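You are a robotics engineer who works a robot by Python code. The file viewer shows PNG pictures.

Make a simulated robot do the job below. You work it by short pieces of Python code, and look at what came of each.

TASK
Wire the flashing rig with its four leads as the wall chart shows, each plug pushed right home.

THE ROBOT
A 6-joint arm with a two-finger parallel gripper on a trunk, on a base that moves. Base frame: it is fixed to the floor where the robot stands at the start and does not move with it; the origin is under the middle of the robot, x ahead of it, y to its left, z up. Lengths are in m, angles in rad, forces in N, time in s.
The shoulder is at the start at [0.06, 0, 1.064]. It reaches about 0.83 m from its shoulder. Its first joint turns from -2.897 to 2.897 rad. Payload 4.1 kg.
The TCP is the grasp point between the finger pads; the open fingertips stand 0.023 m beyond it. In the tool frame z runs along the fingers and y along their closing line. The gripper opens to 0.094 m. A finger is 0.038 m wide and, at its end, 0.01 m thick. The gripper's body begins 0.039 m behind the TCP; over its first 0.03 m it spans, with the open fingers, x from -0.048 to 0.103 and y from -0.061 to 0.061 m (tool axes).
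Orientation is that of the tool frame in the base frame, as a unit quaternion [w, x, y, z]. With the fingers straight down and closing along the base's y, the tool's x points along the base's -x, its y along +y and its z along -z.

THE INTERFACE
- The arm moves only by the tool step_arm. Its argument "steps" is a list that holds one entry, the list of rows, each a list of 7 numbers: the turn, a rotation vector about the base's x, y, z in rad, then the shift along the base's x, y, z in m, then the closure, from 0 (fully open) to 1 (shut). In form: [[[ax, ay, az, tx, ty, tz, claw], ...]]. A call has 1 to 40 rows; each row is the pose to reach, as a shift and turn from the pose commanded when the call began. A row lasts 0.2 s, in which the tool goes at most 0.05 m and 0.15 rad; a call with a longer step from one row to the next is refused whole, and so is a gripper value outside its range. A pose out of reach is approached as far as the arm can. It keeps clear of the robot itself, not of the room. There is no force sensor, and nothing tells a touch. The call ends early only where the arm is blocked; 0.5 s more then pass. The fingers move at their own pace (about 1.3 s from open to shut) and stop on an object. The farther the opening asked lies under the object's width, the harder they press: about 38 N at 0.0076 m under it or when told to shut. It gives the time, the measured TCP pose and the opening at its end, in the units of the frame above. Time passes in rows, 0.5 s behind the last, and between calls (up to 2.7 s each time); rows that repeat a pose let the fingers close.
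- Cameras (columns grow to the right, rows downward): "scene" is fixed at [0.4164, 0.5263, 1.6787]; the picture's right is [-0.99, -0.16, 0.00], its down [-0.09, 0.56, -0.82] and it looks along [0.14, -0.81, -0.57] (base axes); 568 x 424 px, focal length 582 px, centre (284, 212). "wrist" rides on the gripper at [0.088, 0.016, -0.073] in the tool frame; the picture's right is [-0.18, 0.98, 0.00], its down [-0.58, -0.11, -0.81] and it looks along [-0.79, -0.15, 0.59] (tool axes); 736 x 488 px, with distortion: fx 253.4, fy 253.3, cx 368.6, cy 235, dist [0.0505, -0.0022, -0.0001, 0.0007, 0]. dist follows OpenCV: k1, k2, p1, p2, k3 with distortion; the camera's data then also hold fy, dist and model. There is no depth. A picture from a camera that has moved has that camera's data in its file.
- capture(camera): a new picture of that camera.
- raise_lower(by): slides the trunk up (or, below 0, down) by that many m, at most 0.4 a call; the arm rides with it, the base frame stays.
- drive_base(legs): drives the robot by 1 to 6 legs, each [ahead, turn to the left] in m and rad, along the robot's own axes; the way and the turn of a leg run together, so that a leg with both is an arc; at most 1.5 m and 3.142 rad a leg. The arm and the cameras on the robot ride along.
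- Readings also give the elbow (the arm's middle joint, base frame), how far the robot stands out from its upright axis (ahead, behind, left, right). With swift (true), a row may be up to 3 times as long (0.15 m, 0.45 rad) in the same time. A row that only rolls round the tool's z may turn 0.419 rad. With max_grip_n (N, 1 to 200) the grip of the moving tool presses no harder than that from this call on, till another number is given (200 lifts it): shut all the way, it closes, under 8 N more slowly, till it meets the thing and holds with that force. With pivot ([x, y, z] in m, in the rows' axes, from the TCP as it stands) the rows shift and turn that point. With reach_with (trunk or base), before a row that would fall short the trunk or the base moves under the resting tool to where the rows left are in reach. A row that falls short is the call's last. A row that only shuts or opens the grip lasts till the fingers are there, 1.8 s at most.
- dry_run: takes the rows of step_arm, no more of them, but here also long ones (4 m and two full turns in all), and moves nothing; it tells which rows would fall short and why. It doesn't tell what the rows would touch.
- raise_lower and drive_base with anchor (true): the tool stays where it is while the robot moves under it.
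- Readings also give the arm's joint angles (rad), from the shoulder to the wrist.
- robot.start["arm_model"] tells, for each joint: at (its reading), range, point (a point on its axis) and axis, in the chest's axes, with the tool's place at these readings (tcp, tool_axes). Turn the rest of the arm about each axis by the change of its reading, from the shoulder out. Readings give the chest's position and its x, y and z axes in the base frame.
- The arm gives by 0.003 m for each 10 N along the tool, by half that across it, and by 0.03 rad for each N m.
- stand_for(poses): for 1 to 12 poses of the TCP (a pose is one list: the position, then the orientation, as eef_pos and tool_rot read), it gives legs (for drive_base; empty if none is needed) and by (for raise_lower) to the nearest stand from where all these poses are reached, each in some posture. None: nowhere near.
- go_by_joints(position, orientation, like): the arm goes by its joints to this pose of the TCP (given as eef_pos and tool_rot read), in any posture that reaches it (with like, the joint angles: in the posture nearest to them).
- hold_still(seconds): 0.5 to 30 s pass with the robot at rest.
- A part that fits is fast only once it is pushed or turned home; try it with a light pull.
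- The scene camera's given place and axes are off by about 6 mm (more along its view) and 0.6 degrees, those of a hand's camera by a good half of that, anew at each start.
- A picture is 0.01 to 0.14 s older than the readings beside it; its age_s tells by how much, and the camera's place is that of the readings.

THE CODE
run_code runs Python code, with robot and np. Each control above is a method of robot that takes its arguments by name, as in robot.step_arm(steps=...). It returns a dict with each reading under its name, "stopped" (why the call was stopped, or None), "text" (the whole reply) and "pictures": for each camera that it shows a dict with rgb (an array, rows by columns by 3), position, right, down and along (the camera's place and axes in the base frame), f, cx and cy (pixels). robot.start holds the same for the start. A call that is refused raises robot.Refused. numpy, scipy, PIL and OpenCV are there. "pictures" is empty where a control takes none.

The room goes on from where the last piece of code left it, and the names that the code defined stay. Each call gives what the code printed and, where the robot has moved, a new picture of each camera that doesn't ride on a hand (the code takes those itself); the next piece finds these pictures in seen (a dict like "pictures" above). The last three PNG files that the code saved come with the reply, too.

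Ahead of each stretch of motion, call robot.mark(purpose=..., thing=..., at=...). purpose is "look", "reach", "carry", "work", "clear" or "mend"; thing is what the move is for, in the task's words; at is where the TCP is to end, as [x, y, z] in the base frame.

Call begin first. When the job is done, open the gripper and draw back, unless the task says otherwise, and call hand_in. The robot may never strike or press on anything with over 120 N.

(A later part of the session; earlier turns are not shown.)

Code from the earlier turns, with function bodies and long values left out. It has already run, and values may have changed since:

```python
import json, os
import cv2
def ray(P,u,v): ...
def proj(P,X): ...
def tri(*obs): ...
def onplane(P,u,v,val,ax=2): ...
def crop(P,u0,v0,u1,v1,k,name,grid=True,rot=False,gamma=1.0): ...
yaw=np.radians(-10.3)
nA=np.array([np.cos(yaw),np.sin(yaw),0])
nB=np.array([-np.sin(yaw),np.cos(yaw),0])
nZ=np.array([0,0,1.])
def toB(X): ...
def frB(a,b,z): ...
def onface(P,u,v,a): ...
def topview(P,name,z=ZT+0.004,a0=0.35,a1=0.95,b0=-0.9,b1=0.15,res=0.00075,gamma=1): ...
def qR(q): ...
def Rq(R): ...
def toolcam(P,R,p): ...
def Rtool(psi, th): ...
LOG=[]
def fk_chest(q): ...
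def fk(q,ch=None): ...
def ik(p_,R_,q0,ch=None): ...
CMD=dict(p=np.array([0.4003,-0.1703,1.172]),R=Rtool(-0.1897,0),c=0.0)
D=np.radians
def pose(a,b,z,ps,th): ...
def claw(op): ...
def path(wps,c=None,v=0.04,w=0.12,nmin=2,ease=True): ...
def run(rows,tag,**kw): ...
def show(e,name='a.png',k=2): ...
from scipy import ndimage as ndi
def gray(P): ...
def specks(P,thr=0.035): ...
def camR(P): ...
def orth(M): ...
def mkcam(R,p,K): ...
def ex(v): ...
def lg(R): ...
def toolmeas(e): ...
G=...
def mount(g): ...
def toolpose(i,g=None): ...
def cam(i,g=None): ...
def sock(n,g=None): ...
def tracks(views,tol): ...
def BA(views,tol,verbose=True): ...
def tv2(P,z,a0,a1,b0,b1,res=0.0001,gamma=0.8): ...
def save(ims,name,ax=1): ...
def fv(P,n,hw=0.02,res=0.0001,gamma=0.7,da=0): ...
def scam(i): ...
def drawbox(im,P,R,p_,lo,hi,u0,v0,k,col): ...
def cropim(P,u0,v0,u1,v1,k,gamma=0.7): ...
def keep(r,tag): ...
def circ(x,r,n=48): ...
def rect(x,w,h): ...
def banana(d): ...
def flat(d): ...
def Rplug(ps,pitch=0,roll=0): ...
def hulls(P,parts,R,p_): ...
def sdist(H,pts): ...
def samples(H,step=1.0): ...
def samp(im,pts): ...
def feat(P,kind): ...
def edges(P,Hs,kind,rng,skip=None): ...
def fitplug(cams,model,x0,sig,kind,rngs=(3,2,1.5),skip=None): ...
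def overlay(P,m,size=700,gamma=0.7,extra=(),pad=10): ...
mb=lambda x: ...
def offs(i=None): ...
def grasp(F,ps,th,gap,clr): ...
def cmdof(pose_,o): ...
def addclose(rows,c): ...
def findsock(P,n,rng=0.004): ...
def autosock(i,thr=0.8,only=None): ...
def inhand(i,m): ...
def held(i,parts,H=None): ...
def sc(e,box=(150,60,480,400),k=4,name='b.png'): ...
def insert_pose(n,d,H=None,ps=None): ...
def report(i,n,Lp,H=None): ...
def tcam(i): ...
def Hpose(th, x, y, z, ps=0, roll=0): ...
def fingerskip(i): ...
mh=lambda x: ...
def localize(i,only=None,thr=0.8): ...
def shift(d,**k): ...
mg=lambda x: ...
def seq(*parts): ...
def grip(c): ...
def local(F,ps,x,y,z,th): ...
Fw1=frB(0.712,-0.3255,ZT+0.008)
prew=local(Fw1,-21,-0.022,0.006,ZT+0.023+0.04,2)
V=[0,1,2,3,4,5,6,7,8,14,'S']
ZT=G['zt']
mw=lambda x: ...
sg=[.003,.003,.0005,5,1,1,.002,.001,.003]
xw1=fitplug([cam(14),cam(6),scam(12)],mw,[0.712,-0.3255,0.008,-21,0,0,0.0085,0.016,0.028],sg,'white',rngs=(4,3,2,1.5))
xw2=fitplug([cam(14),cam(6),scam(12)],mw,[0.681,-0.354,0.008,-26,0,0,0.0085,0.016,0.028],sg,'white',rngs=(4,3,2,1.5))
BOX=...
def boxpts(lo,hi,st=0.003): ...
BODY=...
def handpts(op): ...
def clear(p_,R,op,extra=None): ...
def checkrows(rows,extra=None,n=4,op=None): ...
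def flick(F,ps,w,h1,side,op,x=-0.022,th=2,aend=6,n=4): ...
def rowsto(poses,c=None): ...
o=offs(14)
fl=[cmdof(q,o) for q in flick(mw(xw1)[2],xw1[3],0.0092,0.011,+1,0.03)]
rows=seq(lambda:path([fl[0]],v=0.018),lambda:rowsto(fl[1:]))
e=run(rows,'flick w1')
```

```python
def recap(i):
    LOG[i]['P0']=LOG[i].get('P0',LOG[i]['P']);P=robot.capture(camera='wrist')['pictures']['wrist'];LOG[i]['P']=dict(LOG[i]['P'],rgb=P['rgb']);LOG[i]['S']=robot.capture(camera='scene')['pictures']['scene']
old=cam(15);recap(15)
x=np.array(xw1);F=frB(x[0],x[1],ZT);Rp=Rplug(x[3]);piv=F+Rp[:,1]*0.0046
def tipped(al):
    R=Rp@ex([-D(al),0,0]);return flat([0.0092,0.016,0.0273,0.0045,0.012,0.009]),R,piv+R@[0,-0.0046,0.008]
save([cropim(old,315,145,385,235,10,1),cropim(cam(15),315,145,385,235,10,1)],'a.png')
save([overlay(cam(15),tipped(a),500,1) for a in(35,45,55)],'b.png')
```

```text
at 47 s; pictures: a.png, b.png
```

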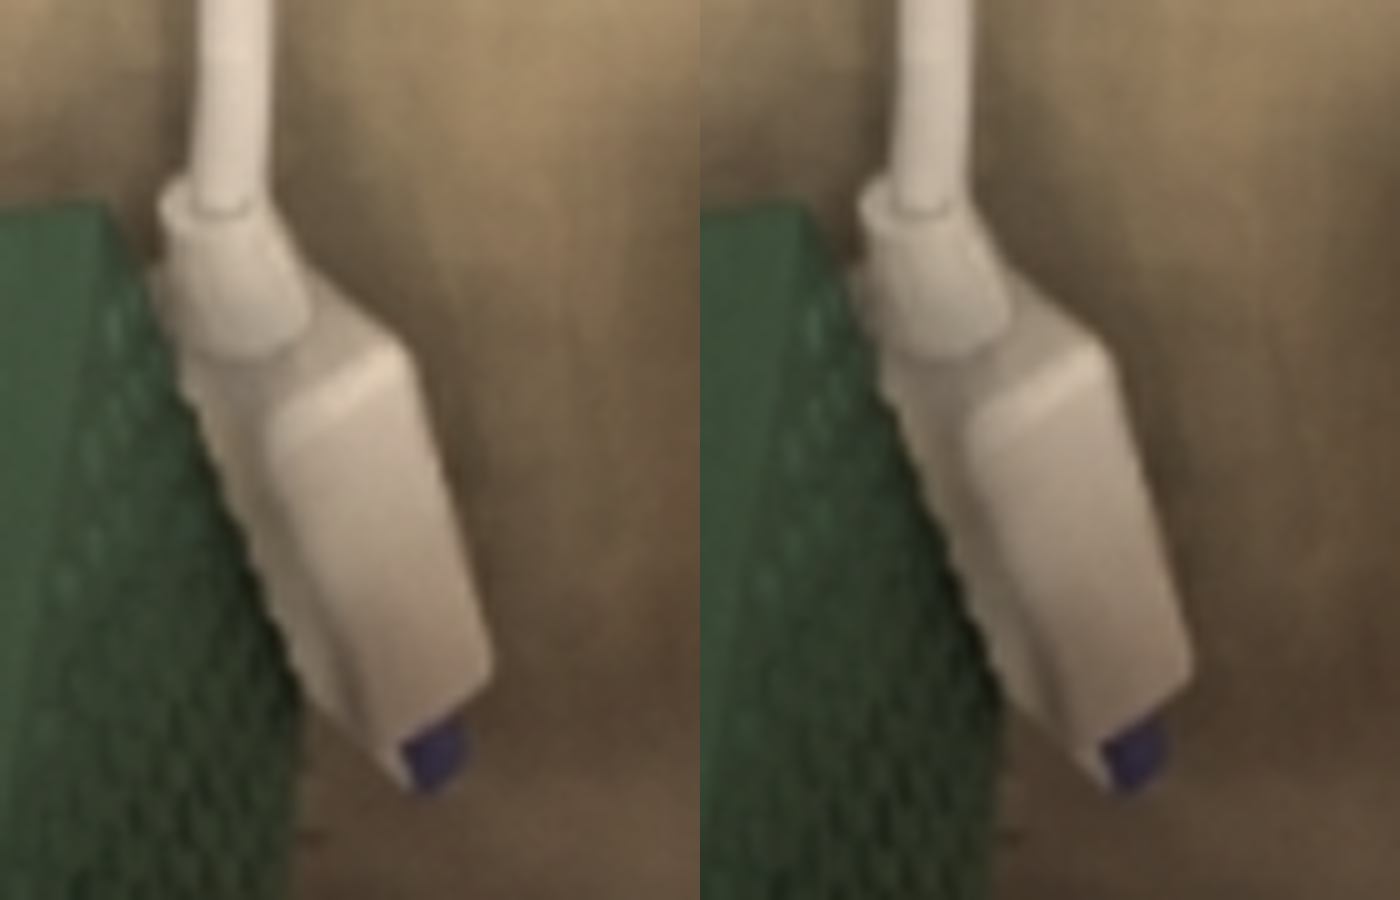

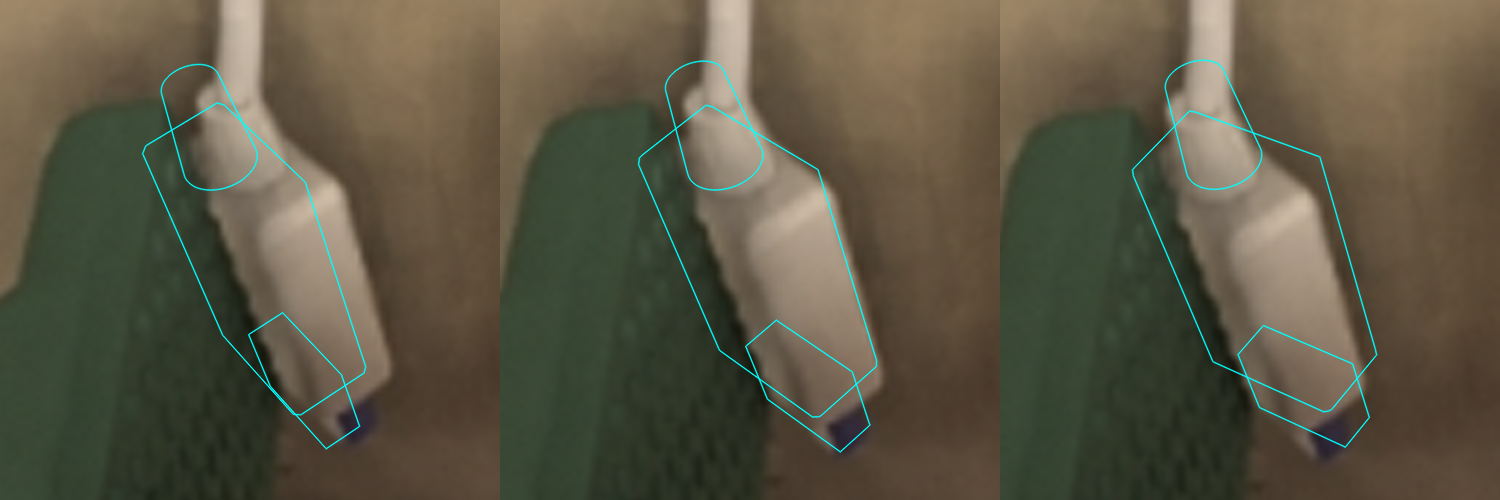

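```python
WD=[0.0092,0.016,0.0273,0.0045,0.012,0.009]
mw6=lambda x:(flat(WD),Rplug(x[3],x[4],x[5]),frB(x[0],x[1],ZT+x[2]))
P=cam(15);m=tipped(40);c0=toB(m[2]+Rp[:,1]*0.002)
isgreen=lambda P:(lambda pts:ndi.binary_dilation((P['rgb'][...,1].astype(int)>P['rgb'][...,0].astype(int)+3),iterations=2)[np.clip(pts[:,1].round().astype(int),0,487),np.clip(pts[:,0].round().astype(int),0,735)])
xt=fitplug([P],mw6,[c0[0],c0[1],c0[2]-ZT,-25,0,-40],[.002,.003,.0005,5,2,15],'white',rngs=(3,2,1.5),skip=isgreen(P))
m=mw6(xt);print('in old plug frame',1000*Rp.T@(m[2]-F),'lowest',1000*((m[0][0]@m[1].T+m[2])[:,2].min()-ZT))
R,p_=toolpose(15);print('pad edge',1000*Rp.T@(p_+R@[-0.008,-0.015,0.023]-F))
save([overlay(P,m,700,1)],'a.png')
```

```text
fit [  0.7165  -0.3196   0.0094 -26.2103  -0.7729 -36.7054] n [49] med px 0.09
in old plug frame [0.662  7.9488 9.4108] lowest 0.6151175413834364
pad edge [-12.8505   5.7407  14.4818]
at 47 s; pictures: a.png
```

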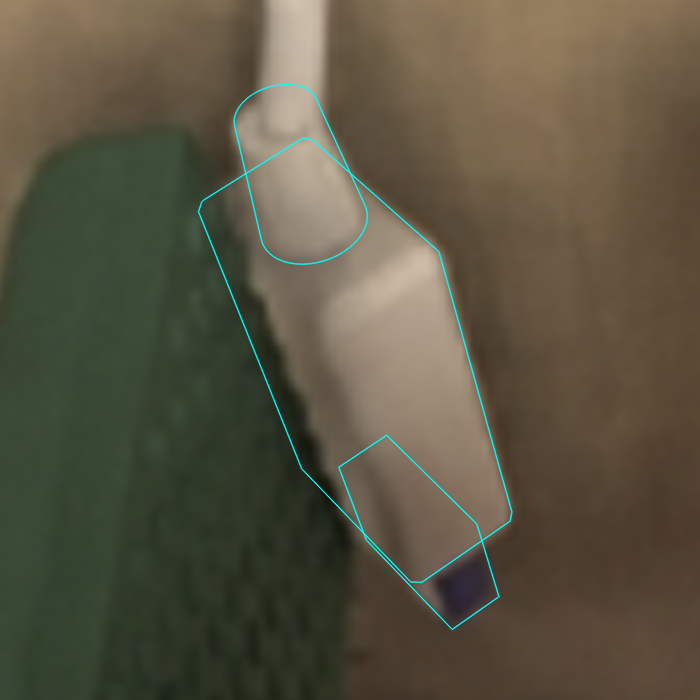

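```python
o=offs(15);zc=0.023*np.cos(D(2))-0.0083*np.sin(D(2))
arc=[cmdof(local(F,xw1[3],-0.022,0.0069+0.0145*np.sin(D(a))+0.015,ZT+zc+0.0145*np.cos(D(a)),2),o) for a in(8,22,36)]
rows=rowsto(arc);checkrows(rows)
robot.mark(purpose='work',thing='white lead, first plug: tip it flat to match the slot',at=[float(x) for x in arc[-1][0]])
e=run(rows,'flick w1 b');localize(16,['TEST','PHONE']);show(e)
save([cropim(cam(16),300,130,410,240,8,0.9)],'b.png')
```

```text
clearance mm [(('block', 'flash'), 7.7), (('rail', 'flash'), 7.7), (('fingers', 'bench'), 11.1), (('fingers', 'flash'), 23.7)]
16 flick w1 b rows 3 t 47.4 stopped None cmd [ 0.7052 -0.2899  0.8355] err mm [-0.7 -0.1  0.6] rot mrad [0.5 1.4 0.8] open 0.0297 trunk [-0.494, 0.096]
loc 16 specks 14 ['TEST'] corr [ 0.3  0.7 -0.4 -0.2  0.4 -0.7] med px 0.12
at 48 s; pictures: scene, a.png, b.png
```

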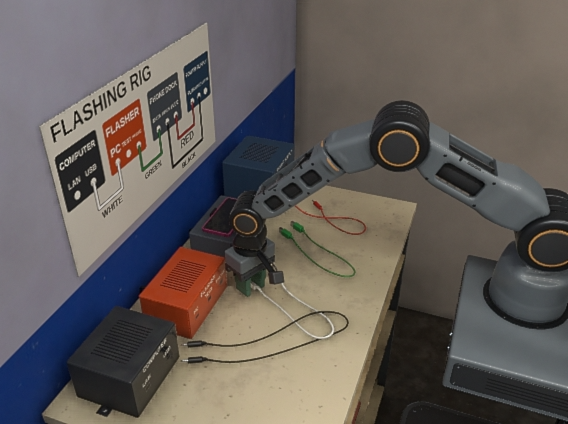

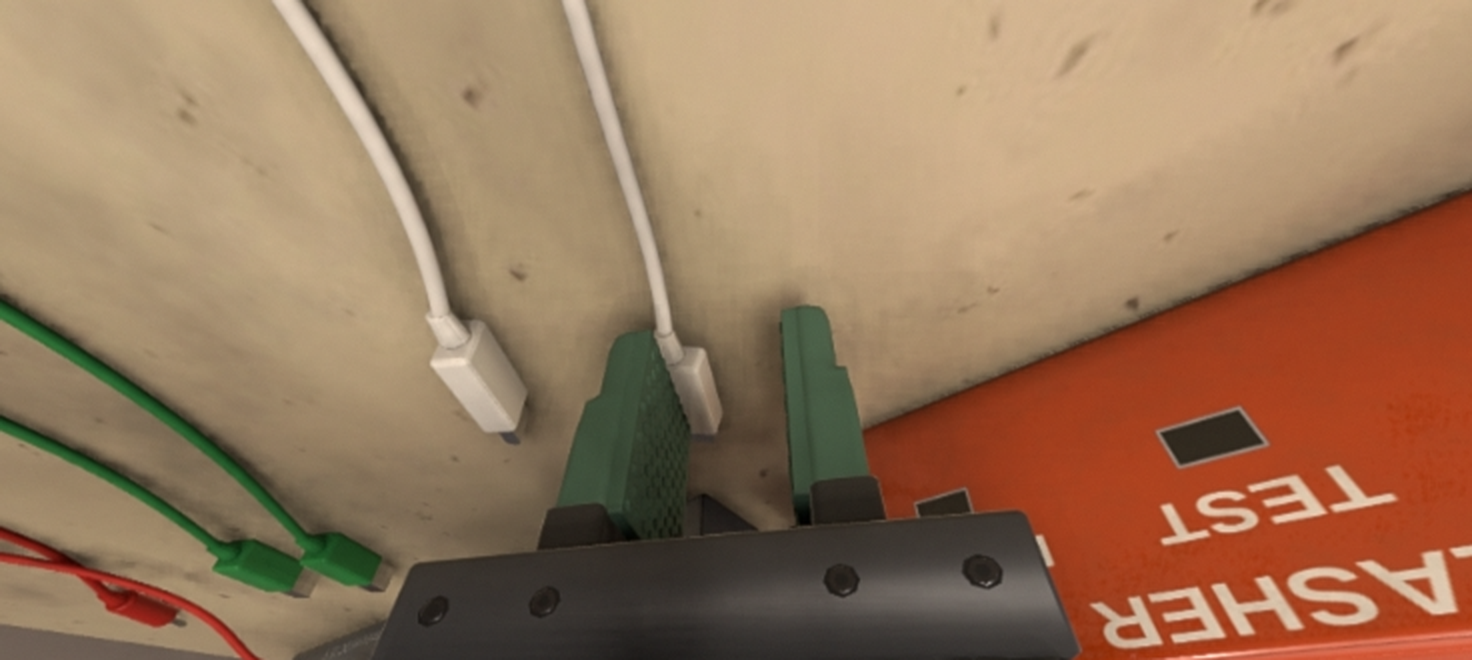

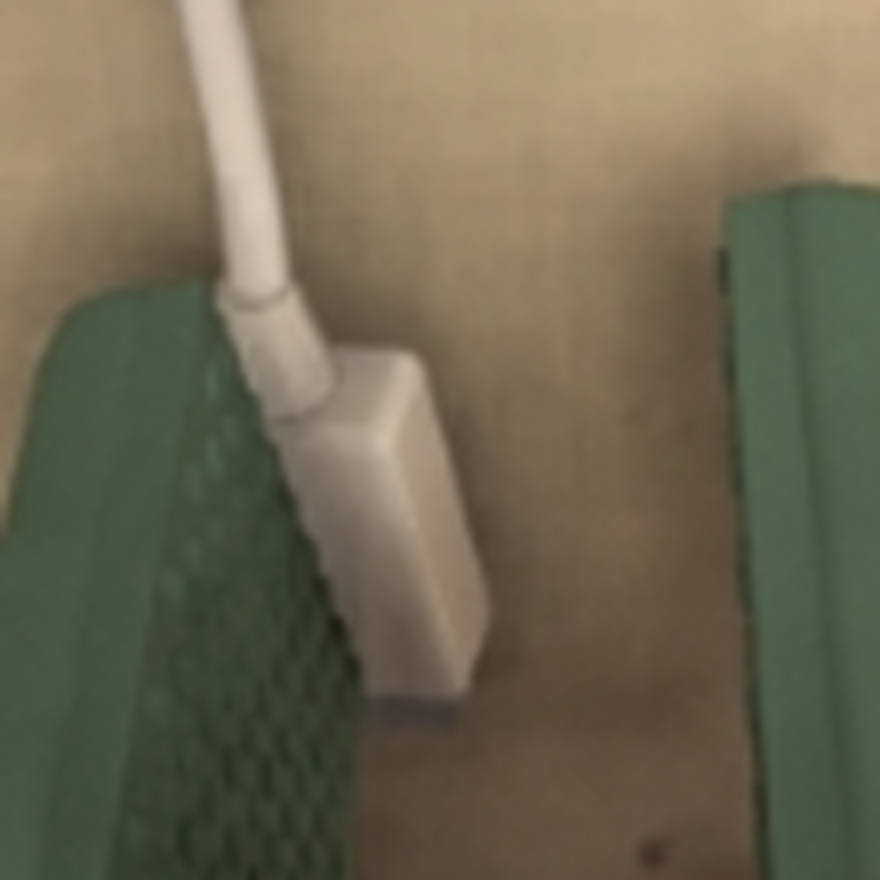

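```python
P=cam(16);c0=toB(F+Rp[:,1]*0.016)
xt=fitplug([P],mw6,[c0[0],c0[1],0.0048,-26,0,-90],[.002,.003,.0005,5,1,10],'white',rngs=(5,3,2,1.5),skip=isgreen(P))
m=mw6(xt);print('in old plug frame',1000*Rp.T@(m[2]-F),'lowest',1000*((m[0][0]@m[1].T+m[2])[:,2].min()-ZT))
save([overlay(P,m,700,1)],'a.png')
```

```text
fit [  0.7207  -0.3149   0.005  -26.43     0.153  -72.37  ] n [46] med px 0.08
in old plug frame [ 2.5086 13.9739  4.956 ] lowest -1.7404473432107714
at 48 s; pictures: a.png
```

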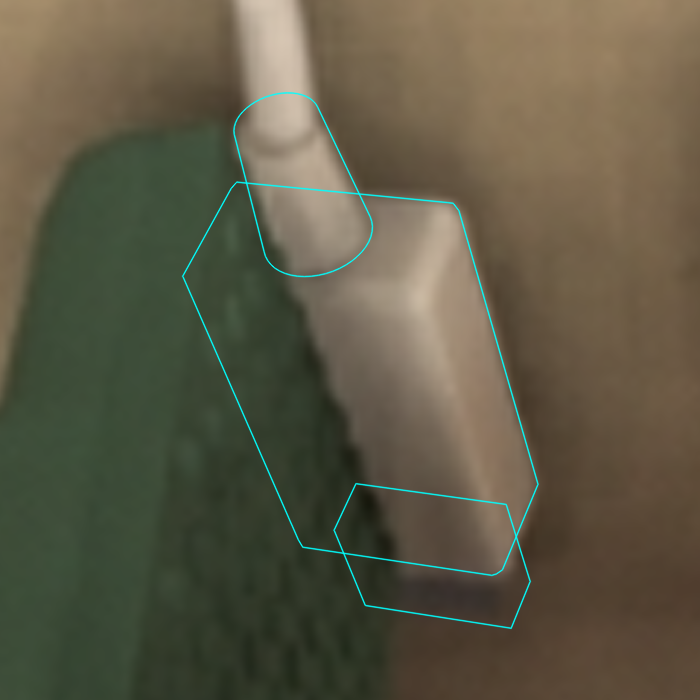

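```python
o=offs(16)
arc=[cmdof(local(F,xw1[3],-0.022,y+0.015,ZT+zc+z,2),o) for y,z in((0.0172,0.0088),(0.0172,0.0088),(0.012,0.016),(0.002,0.019))]
rows=rowsto(arc);checkrows(rows)
robot.mark(purpose='work',thing='white lead, first plug: press it flat',at=[float(x) for x in arc[-1][0]])
e=run(rows,'flick w1 c');localize(17,['TEST','PHONE']);show(e)
save([cropim(cam(17),300,130,410,240,8,0.9)],'b.png')
```

```text
clearance mm [(('block', 'flash'), 5.4), (('rail', 'flash'), 7.0), (('fingers', 'bench'), 8.0), (('fingers', 'flash'), 22.8)]
17 flick w1 c rows 4 t 48.9 stopped None cmd [ 0.6996 -0.3017  0.8426] err mm [ 0.9  0.1 -0. ] rot mrad [ 3.8  2.8 -3.3] open 0.0297 trunk [-0.494, 0.096]
loc 17 specks 14 ['TEST', 'PHONE'] corr [-0.5 -0.3 -0.5 -0.4  0.5 -0.2] med px 0.11
at 49 s; pictures: scene, a.png, b.png
```

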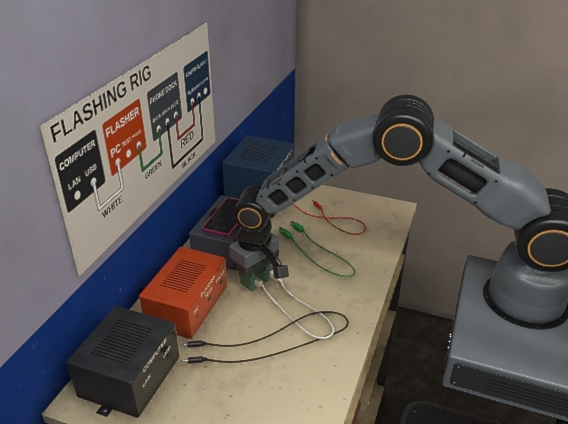

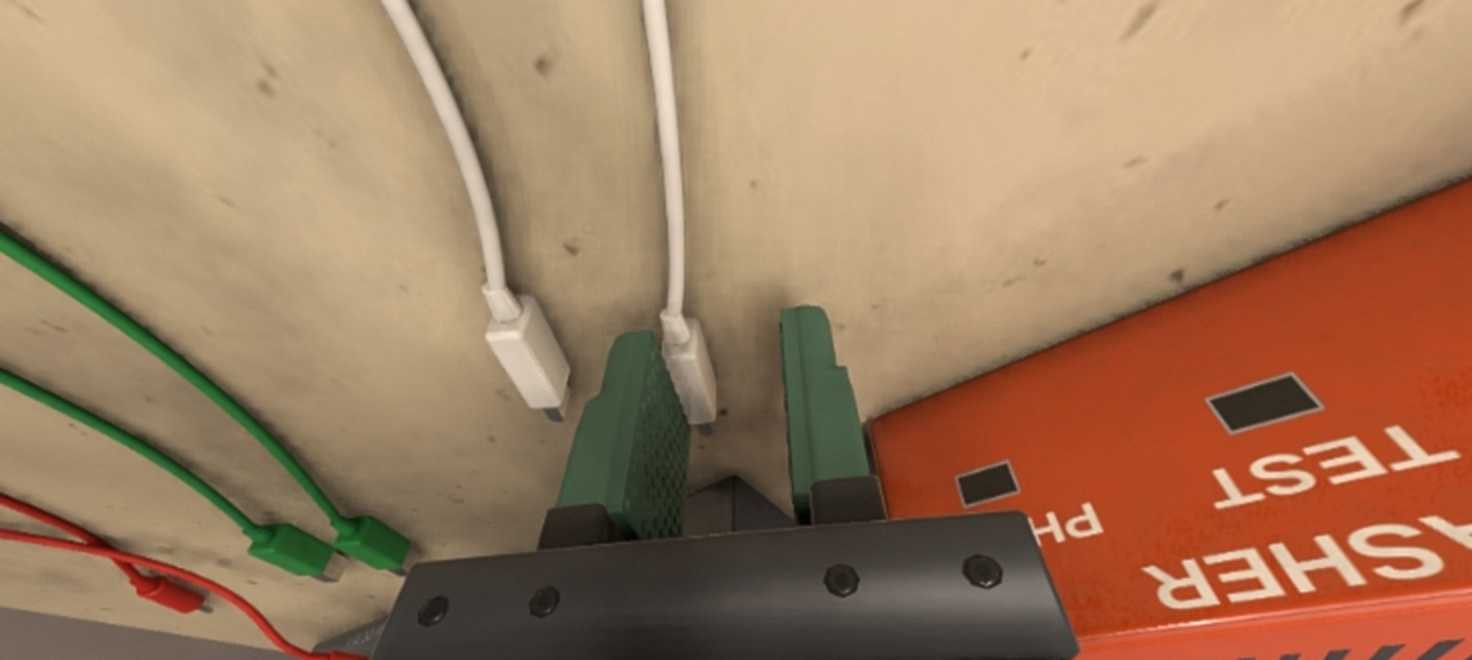

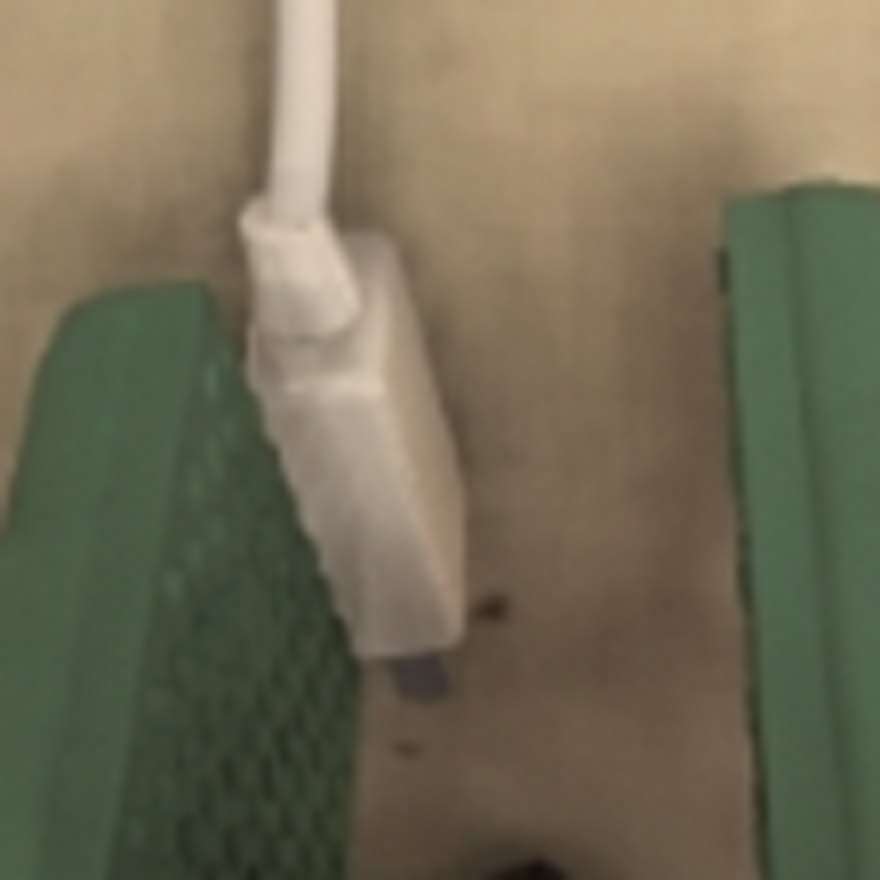

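```python
save([np.concatenate([tv2(scam(i),ZT+0.003,0.46,0.74,-0.39,-0.18,0.0005) for i in(14,15,16,17)],1),np.concatenate([tv2(cam(i),ZT+0.003,0.59,0.73,-0.36,-0.255,0.00025) for i in(14,15,16,17)],1)],'a.png',0)
save([cropim(scam(i),245,265,305,325,7,0.9) for i in(14,15,16,17)],'b.png')
save([cropim(scam(i),270,90,330,380,4,0.9) for i in(5,6)]+[cropim(scam(1),270,90,330,380,4,0.9)],'c.png')
```

```text
Traceback (most recent call last):
  File "code45", line 2, in <module>
    save([np.concatenate([tv2(scam(i),ZT+0.003,0.46,0.74,-0.39,-0.18,0.0005) for i in(14,15,16,17)],1),np.concatenate([tv2(cam(i),ZT+0.003,0.59,0.73,-0.36,-0.255,0.00025) for i in(14,15,16,17)],1)],'a.png',0)
    ~~~~^^^^^^^^^^^^^^^^^^^^^^^^^^^^^^^^^^^^^^^^^^^^^^^^^^^^^^^^^^^^^^^^^^^^^^^^^^^^^^^^^^^^^^^^^^^^^^^^^^^^^^^^^^^^^^^^^^^^^^^^^^^^^^^^^^^^^^^^^^^^^^^^^^^^^^^^^^^^^^^^^^^^^^^^^^^^^^^^^^^^^^^^^^^^^^^^^^^^^^^^
  File "code15", line 13, in save
    def save(ims,name,ax=1): Image.fromarray(np.concatenate(ims,ax)).save(name)
                                             ~~~~~~~~~~~~~~^^^^^^^^
ValueError: all the input array dimensions except for the concatenation axis must match exactly, but along dimension 1, the array at index 0 has size 1684 and the array at index 1 has size 1680
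at 49 s; pictures: none, as the robot has not moved
```

```python
save([tv2(scam(i),ZT+0.003,0.46,0.74,-0.39,-0.18,0.0005) for i in(14,15,16,17)],'a.png')
save([tv2(cam(i),ZT+0.003,0.59,0.73,-0.36,-0.255,0.00025) for i in(14,15,16,17)],'b.png')
save([cropim(scam(i),245,265,305,325,7,0.9) for i in(14,15,16,17)],'c.png')
```

```text
at 49 s; pictures: a.png, b.png, c.png
```

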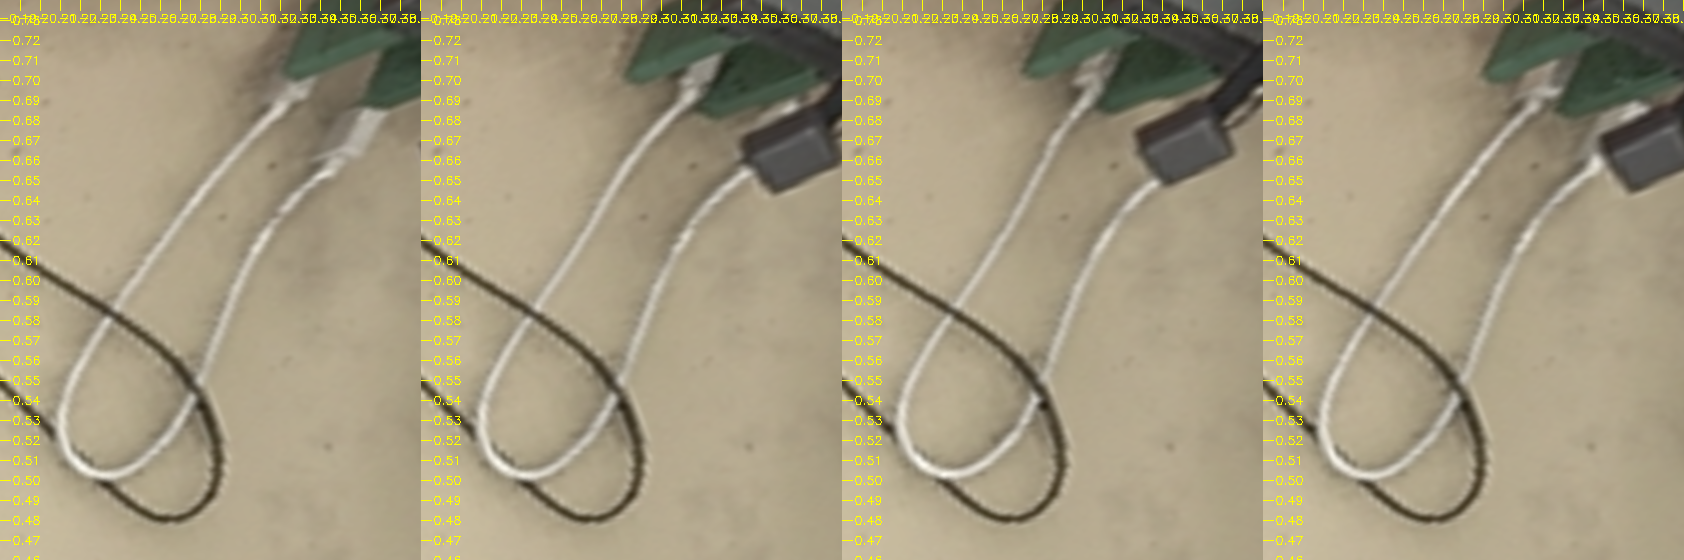

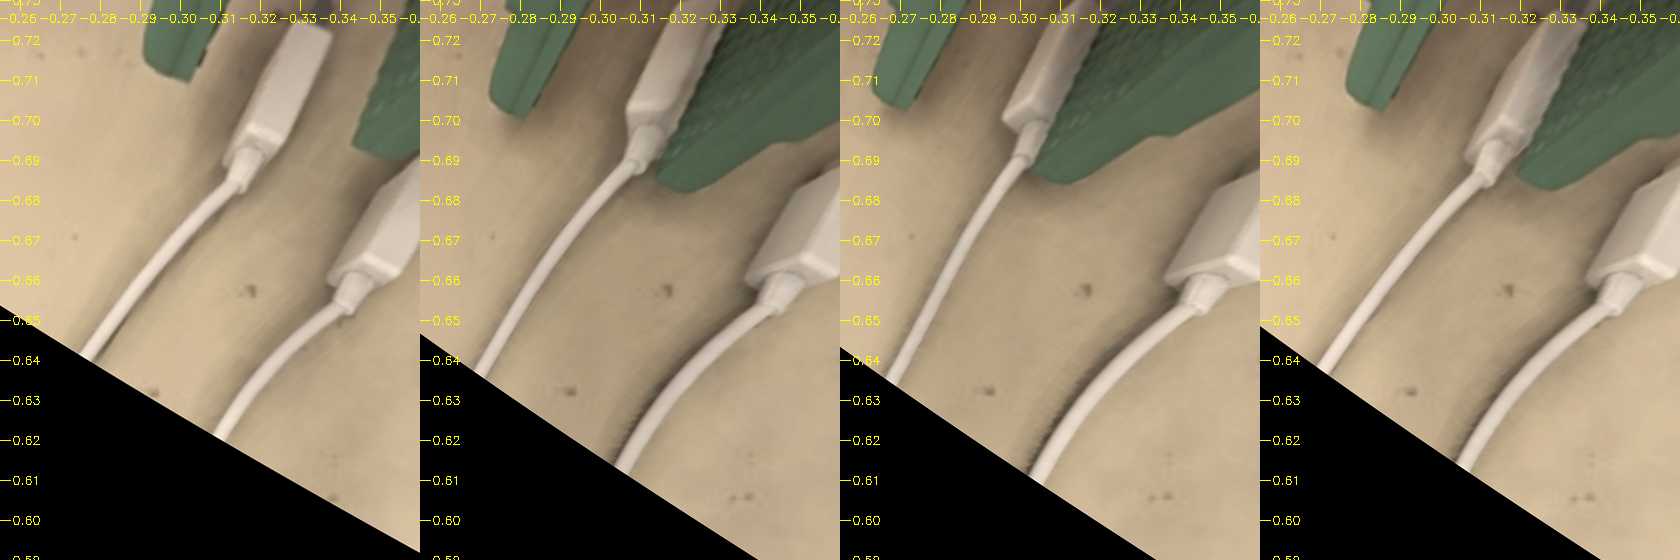

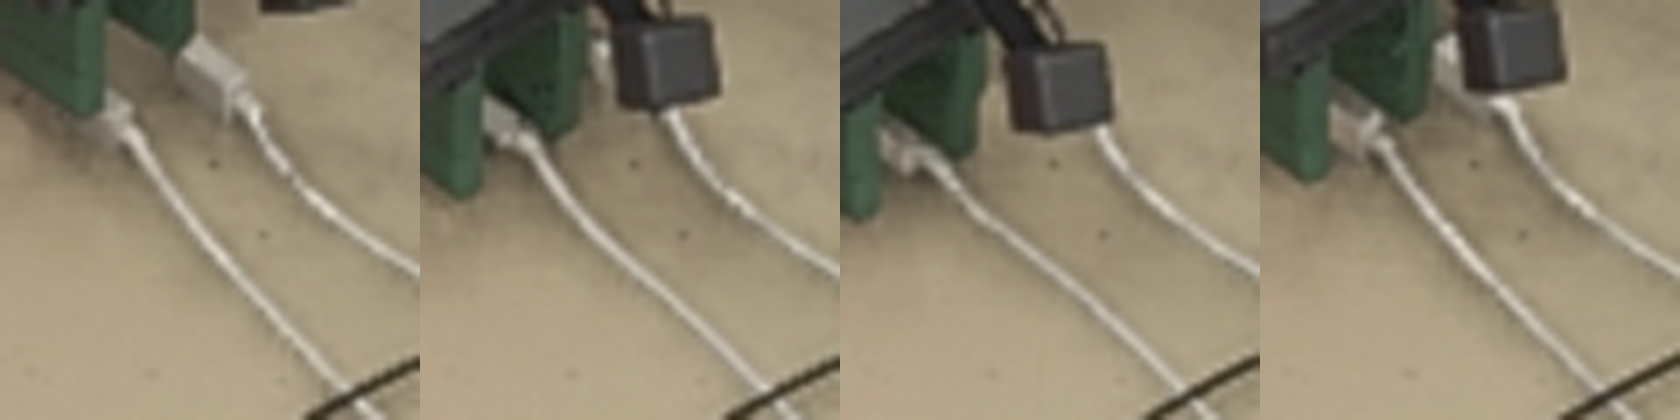

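```python
P=cam(17);c0=toB(F+Rp[:,1]*0.003)
xw1=fitplug([P],mw6,[c0[0],c0[1],0.008,-26,0,0],[.002,.003,.0002,5,1,5],'white',rngs=(5,3,2,1.5),skip=isgreen(P))
save([overlay(P,mw6(xw1),700,1)],'a.png')
def plugpts(m): return np.concatenate([boxpts(Q.min(0),Q.max(0),0.002) for Q in m[0][:2]])@m[1].T+m[2]
def rollpose(F,ps,w,side,op,Lu,Lz,phi,x=-0.025,th=2):
    """tool pose with the leading finger's inner tip edge at (Lu,Lz) from the plug's pivot edge; side=+1 tips to the left"""
    Rp=Rplug(ps);Rr=ex(Rp[:,0]*D(phi)*side);R=Rr@Rtool(yaw+D(ps),D(th))
    xc=-(-0.0145-x)   # tool x of the finger edge's point over the body's middle
    Lw=np.r_[F[:2],ZT]+Rp[:,0]*(-0.0145)+Rp[:,1]*side*(w/2+Lu)+nZ*Lz
    return Lw-R@np.array([xc+0.023*np.tan(D(th)),side*op/2,0.023]),R
def rollover(F,ps,w,H,h1,side,op,phi=9,slip=0.002,over=0.0015,t=0.0095,lz=0.0006,**k):
    e_=np.array([np.cos(D(phi)),np.sin(D(phi))]);rad=np.hypot(w,h1);a0=-np.degrees(np.arctan2(w,h1))
    O=[(-w-0.003,h1-0.0005)]+[(rad*np.sin(D(a0+al))+slip*min(1,al/30),rad*np.cos(D(a0+al))) for al in(0,19,38,57,76)]
    L=[np.array(o_)-t*e_ for o_ in O];uend=slip+op*e_[0]+over
    L+=[np.array([u,w+lz]) for u in np.linspace(L[-1][0],uend,4)[1:]]
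    return [rollpose(F,ps,w,side,op,l[0],l[1],phi,**k) for l in L],L
o=offs(17);Fw=mw6(xw1)[2]
ro,Lpath=rollover(Fw,xw1[3],0.0092,0.016,0.011,-1,0.0173)
print(np.round(1000*np.array(Lpath),1).tolist())
ro=[cmdof(q,o) for q in ro];up=cmdof(rollpose(Fw,xw1[3],0.0092,-1,0.0173,Lpath[0][0]+0.002,0.019,8),o)
rows=seq(lambda:path([up],c=claw(0.0173),v=0.012,nmin=3),lambda:rowsto(ro))
checkrows(rows,{'w2':(plugpts(mw(xw2)),0)},6)
R=ro[-1][1];print('tips z',[1000*((ro[-1][0]+R@[-0.01,y,0.023])[2]-ZT) for y in(-0.0087,0.0087)])
```

```text
fit [  0.7141  -0.323    0.0081 -25.8837  -0.0844   2.3336] n [50] med px 0.13
[[-21.6, 9.0], [-18.6, 9.5], [-13.2, 11.9], [-7.9, 12.8], [-3.2, 12.2], [1.1, 10.1], [7.6, 9.8], [14.1, 9.8], [20.6, 9.8]]
clearance mm [(('fingers', 'w2'), 0.3), (('block', 'flash'), 2.1), (('fingers', 'bench'), 3.7), (('rail', 'flash'), 5.7), (('block', 'dock'), 26.1), (('fingers', 'flash'), 26.5)]
tips z [np.float64(9.91618710077946), np.float64(7.16515798335049)]
at 49 s; pictures: a.png
```

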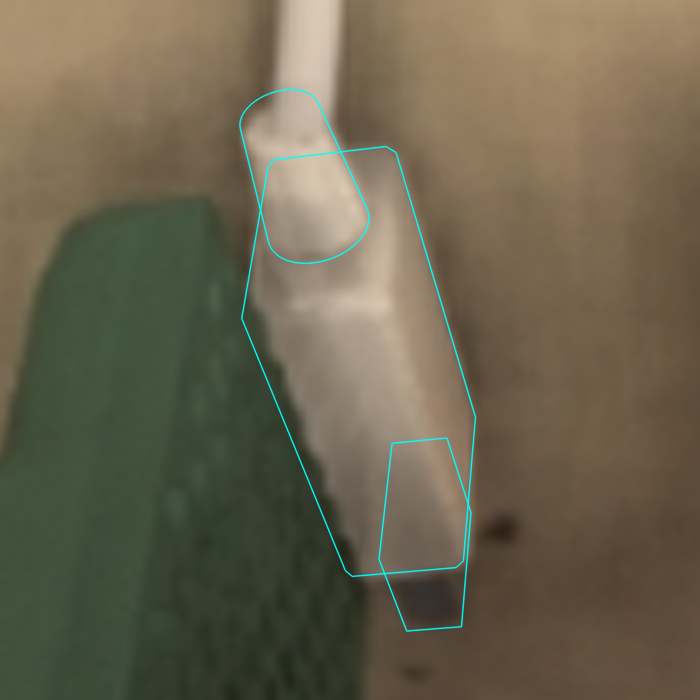

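```python
kw=dict(x=-0.026,th=3)
ro,Lpath=rollover(Fw,xw1[3],0.0092,0.016,0.011,-1,0.0173,**kw)
ro=[cmdof(q,o) for q in ro];up=cmdof(rollpose(Fw,xw1[3],0.0092,-1,0.0173,Lpath[0][0]+0.002,0.019,8,**kw),o)
rows=seq(lambda:path([up],c=claw(0.0173),v=0.012,nmin=3),lambda:rowsto(ro))
checkrows(rows,{'w2':(plugpts(mw(xw2)),0)},4)
robot.mark(purpose='work',thing='white lead, first plug: roll it flat and catch it between the fingers',at=[float(x) for x in ro[-1][0]])
e=run(rows,'roll w1');localize(18,['TEST','PHONE']);show(e)
save([cropim(cam(18),300,130,410,240,8,0.8)],'b.png')
```

```text
clearance mm [(('fingers', 'w2'), 0.4), (('fingers', 'bench'), 3.2), (('block', 'flash'), 3.9), (('rail', 'flash'), 7.7)]
18 roll w1 rows 12 t 51.6 stopped None cmd [ 0.6846 -0.3239  0.8314] err mm [2.8 3.  7. ] rot mrad [-0.7 -6.8  5.6] open 0.0172 trunk [-0.494, 0.096]
loc 18 specks 16 ['PHONE'] corr [ 0.3 -1.   0.9 -0.4  0.3  0. ] med px 0.14
at 52 s; pictures: scene, a.png, b.png
```

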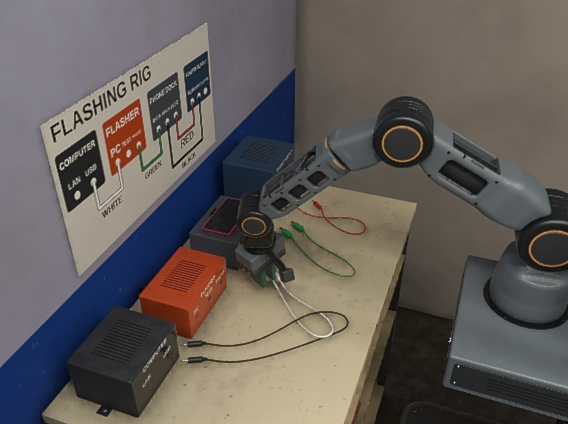

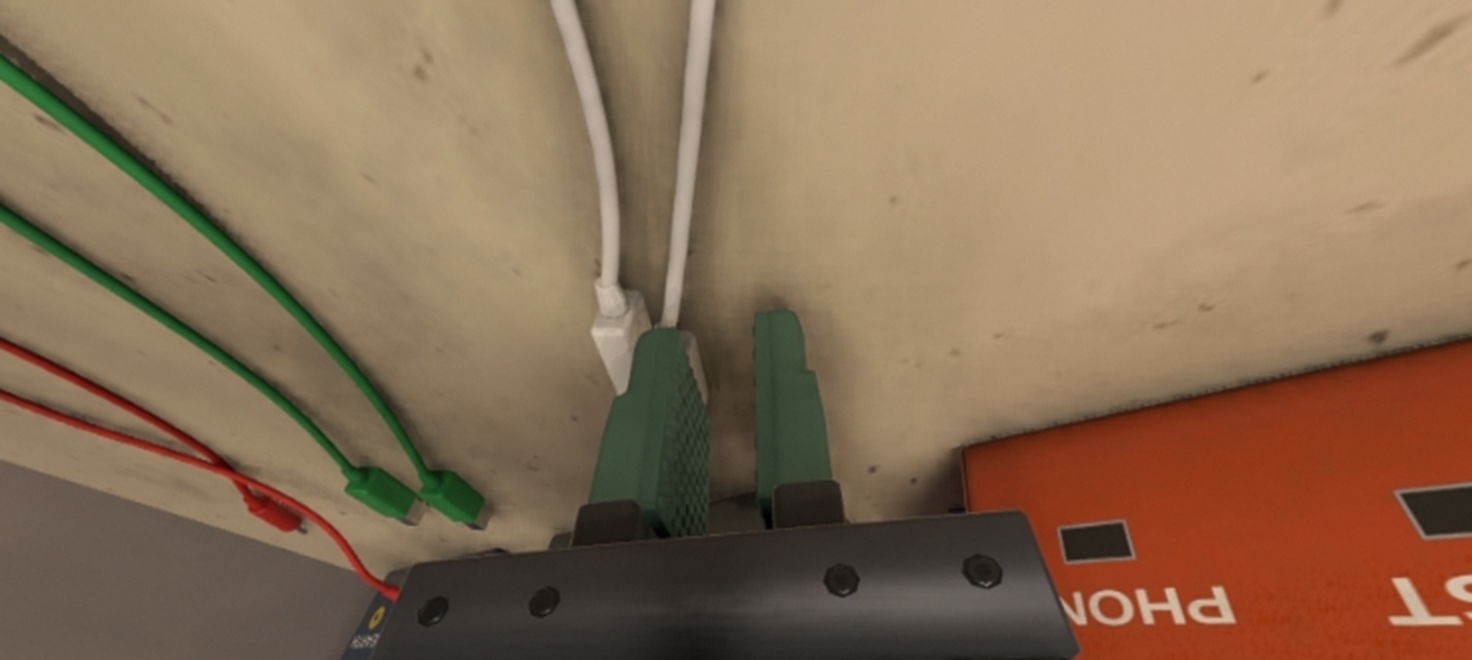

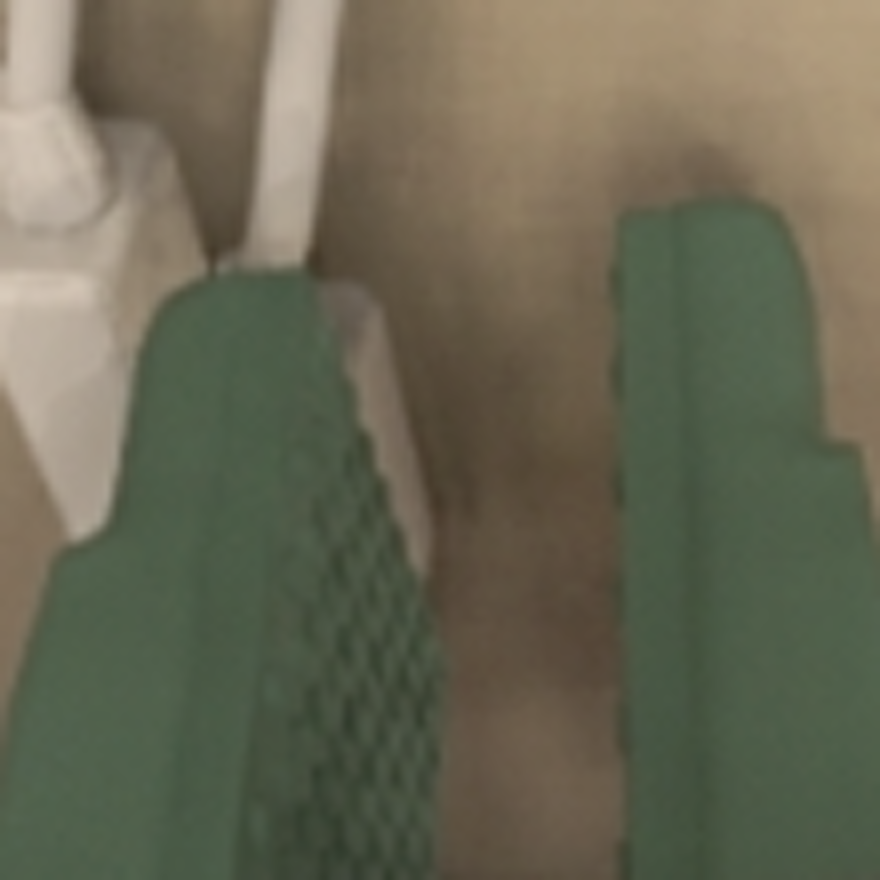

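```python
P=cam(18);R,p_=toolpose(18);Rp=Rplug(xw1[3]);F0=np.r_[Fw[:2],ZT]
for nm,y in(('L',-0.0086),('O',-0.0186),('R',0.0086)):
    print(nm,[np.round(1000*Rp.T@(p_+R@[x,y,0.023]-F0),1) for x in(-0.019,0.019)])
print('w2 front',1000*Rp.T@(mw(xw2)[2]-F0))
def tipR(y,al,x=0,dps=0):
    Rq_=Rplug(xw1[3]+dps);R=Rq_@ex([D(al),0,0]);piv=F0+Rp[:,0]*x+Rp[:,1]*y;return flat(WD),R,piv+R@[0,0.0046,0.008]
save([overlay(P,mw(xw2),600,0.8,pad=25),overlay(P,tipR(-0.02,0),600,0.8,pad=25),overlay(P,tipR(-0.016,40),600,0.8,pad=25)],'a.png')
save([cropim(scam(18),245,255,305,315,14,0.8)],'b.png')
```

```text
L [array([ -5.2, -21.3,  17. ]), array([-43.2, -21.9,  14.6])]
O [array([ -5.2, -31.2,  18.5]), array([-43.1, -31.8,  16.2])]
R [array([-5.4, -4.3, 14.3]), array([-43.3,  -4.9,  12. ])]
w2 front [-15.9555 -42.5405   9.447 ]
at 52 s; pictures: a.png, b.png
```

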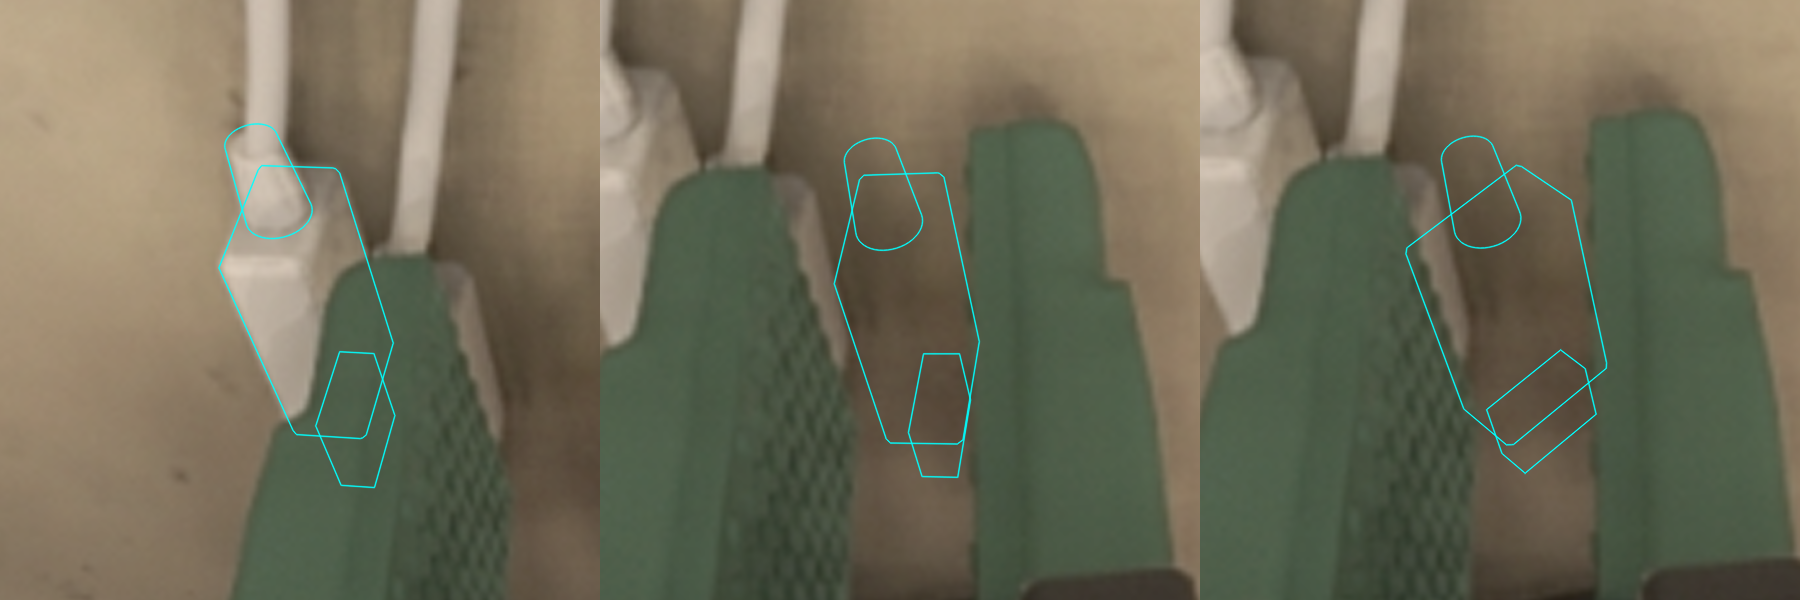

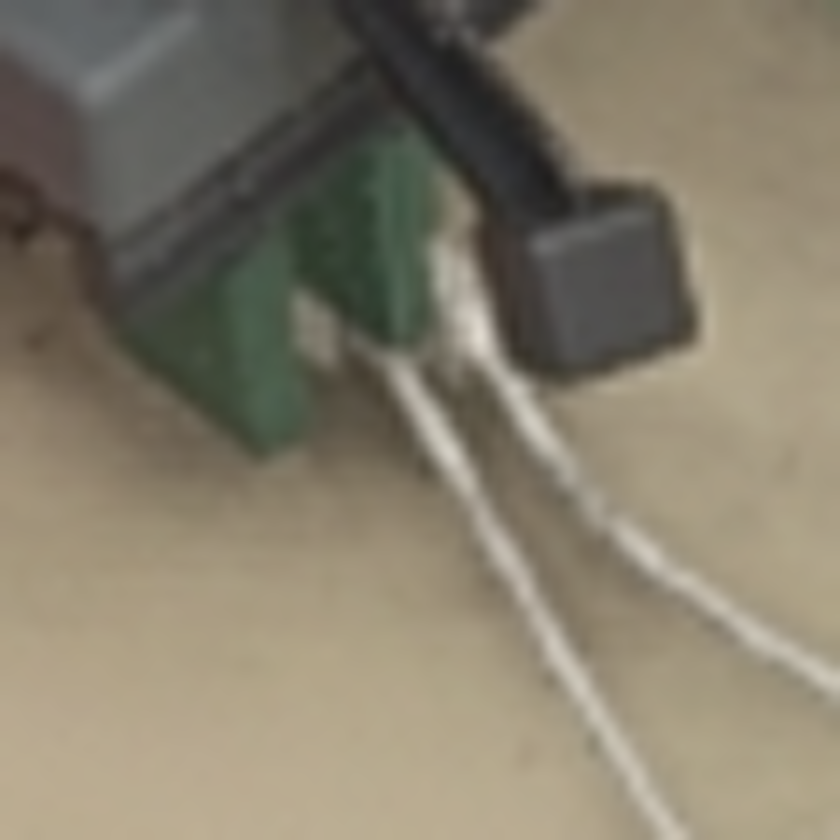

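```python
P=cam(18)
A_=onplane(P,346.6,166.3,ZT+0.0007);B_=onplane(P,353.8,199,ZT+0.0007);print(1000*Rp.T@(A_-F0),1000*Rp.T@(B_-F0))
save([overlay(P,tipR(-0.0318,0,0.0,2),600,0.7,pad=12),overlay(P,tipR(-0.031,15,0,2),600,0.7,pad=12),overlay(P,tipR(-0.031,30,0,2),600,0.7,pad=12)],'a.png')
for i in(16,17,18):print(LOG[i]['r']['joint angles'],LOG[i]['r']['eef_pos'],LOG[i]['r']['tool_rot'],LOG[i]['cmd']['p'])
```

```text
[-26.5196 -25.4316   0.7   ] [  1.8061 -27.8102   0.7   ]
[-0.134, 0.953, 0.0, 1.368, -0.024, 0.792, 0.585] [0.6413, -0.4112, 0.8361] [0.016, 0.306, 0.952, -0.005] [ 0.642  -0.4113  0.8355]
[-0.113, 0.92, 0.0, 1.408, -0.023, 0.784, 0.564] [0.6353, -0.422, 0.8426] [0.016, 0.306, 0.952, -0.004] [ 0.6344 -0.4219  0.8426]
[-0.129, 0.923, 0.0, 1.428, -0.222, 0.834, 0.714] [0.6189, -0.4386, 0.8384] [0.006, 0.303, 0.949, -0.084] [ 0.6156 -0.4411  0.8314]
at 52 s; pictures: a.png
```

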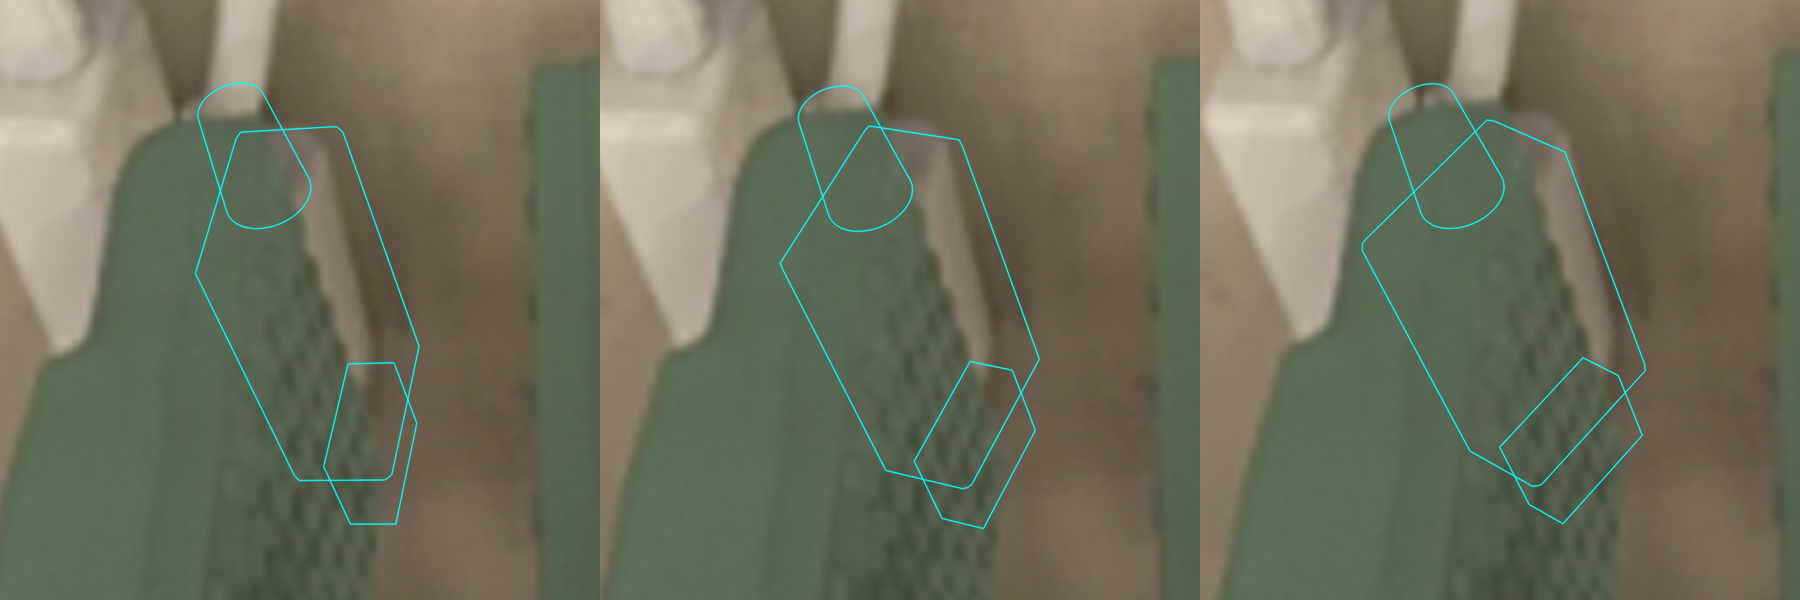

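```python
P=tcam(16);op=LOG[16]['r']['opening'];res=0.00005
yy=np.arange(op/2-0.003,op/2+0.02,res);zz=np.arange(0.027,-0.008,-res);Ym,Zm=np.meshgrid(yy,zz);ims=[]
for sg_ in(1,-1):
    X=np.stack([np.full_like(Ym,0.0187),sg_*Ym,Zm],-1);uv=proj(P,X.reshape(-1,3)).reshape(*Ym.shape,2).astype(np.float32)
    im=cv2.remap((255*(P['rgb']/255.)**0.7).astype(np.uint8),uv[...,0],uv[...,1],cv2.INTER_CUBIC)
    for k in range(0,20,2):x=int((0.003+k/1000)/res);cv2.line(im,(x,0),(x,12),(255,255,0));cv2.putText(im,str(k),(x-5,25),0,0.4,(255,255,0))
    for k in range(-6,27,2):y=int((0.027-k/1000)/res);cv2.line(im,(0,y),(10,y),(255,255,0));cv2.putText(im,str(k),(12,y+4),0,0.4,(255,255,0))
    ims.append(im)
save(ims,'a.png')
import importlib,shutil
print([m for m in('numba','mujoco','cffi','Cython') if importlib.util.find_spec(m)],os.cpu_count())
```

```text
['mujoco'] 2
at 52 s; pictures: a.png
```

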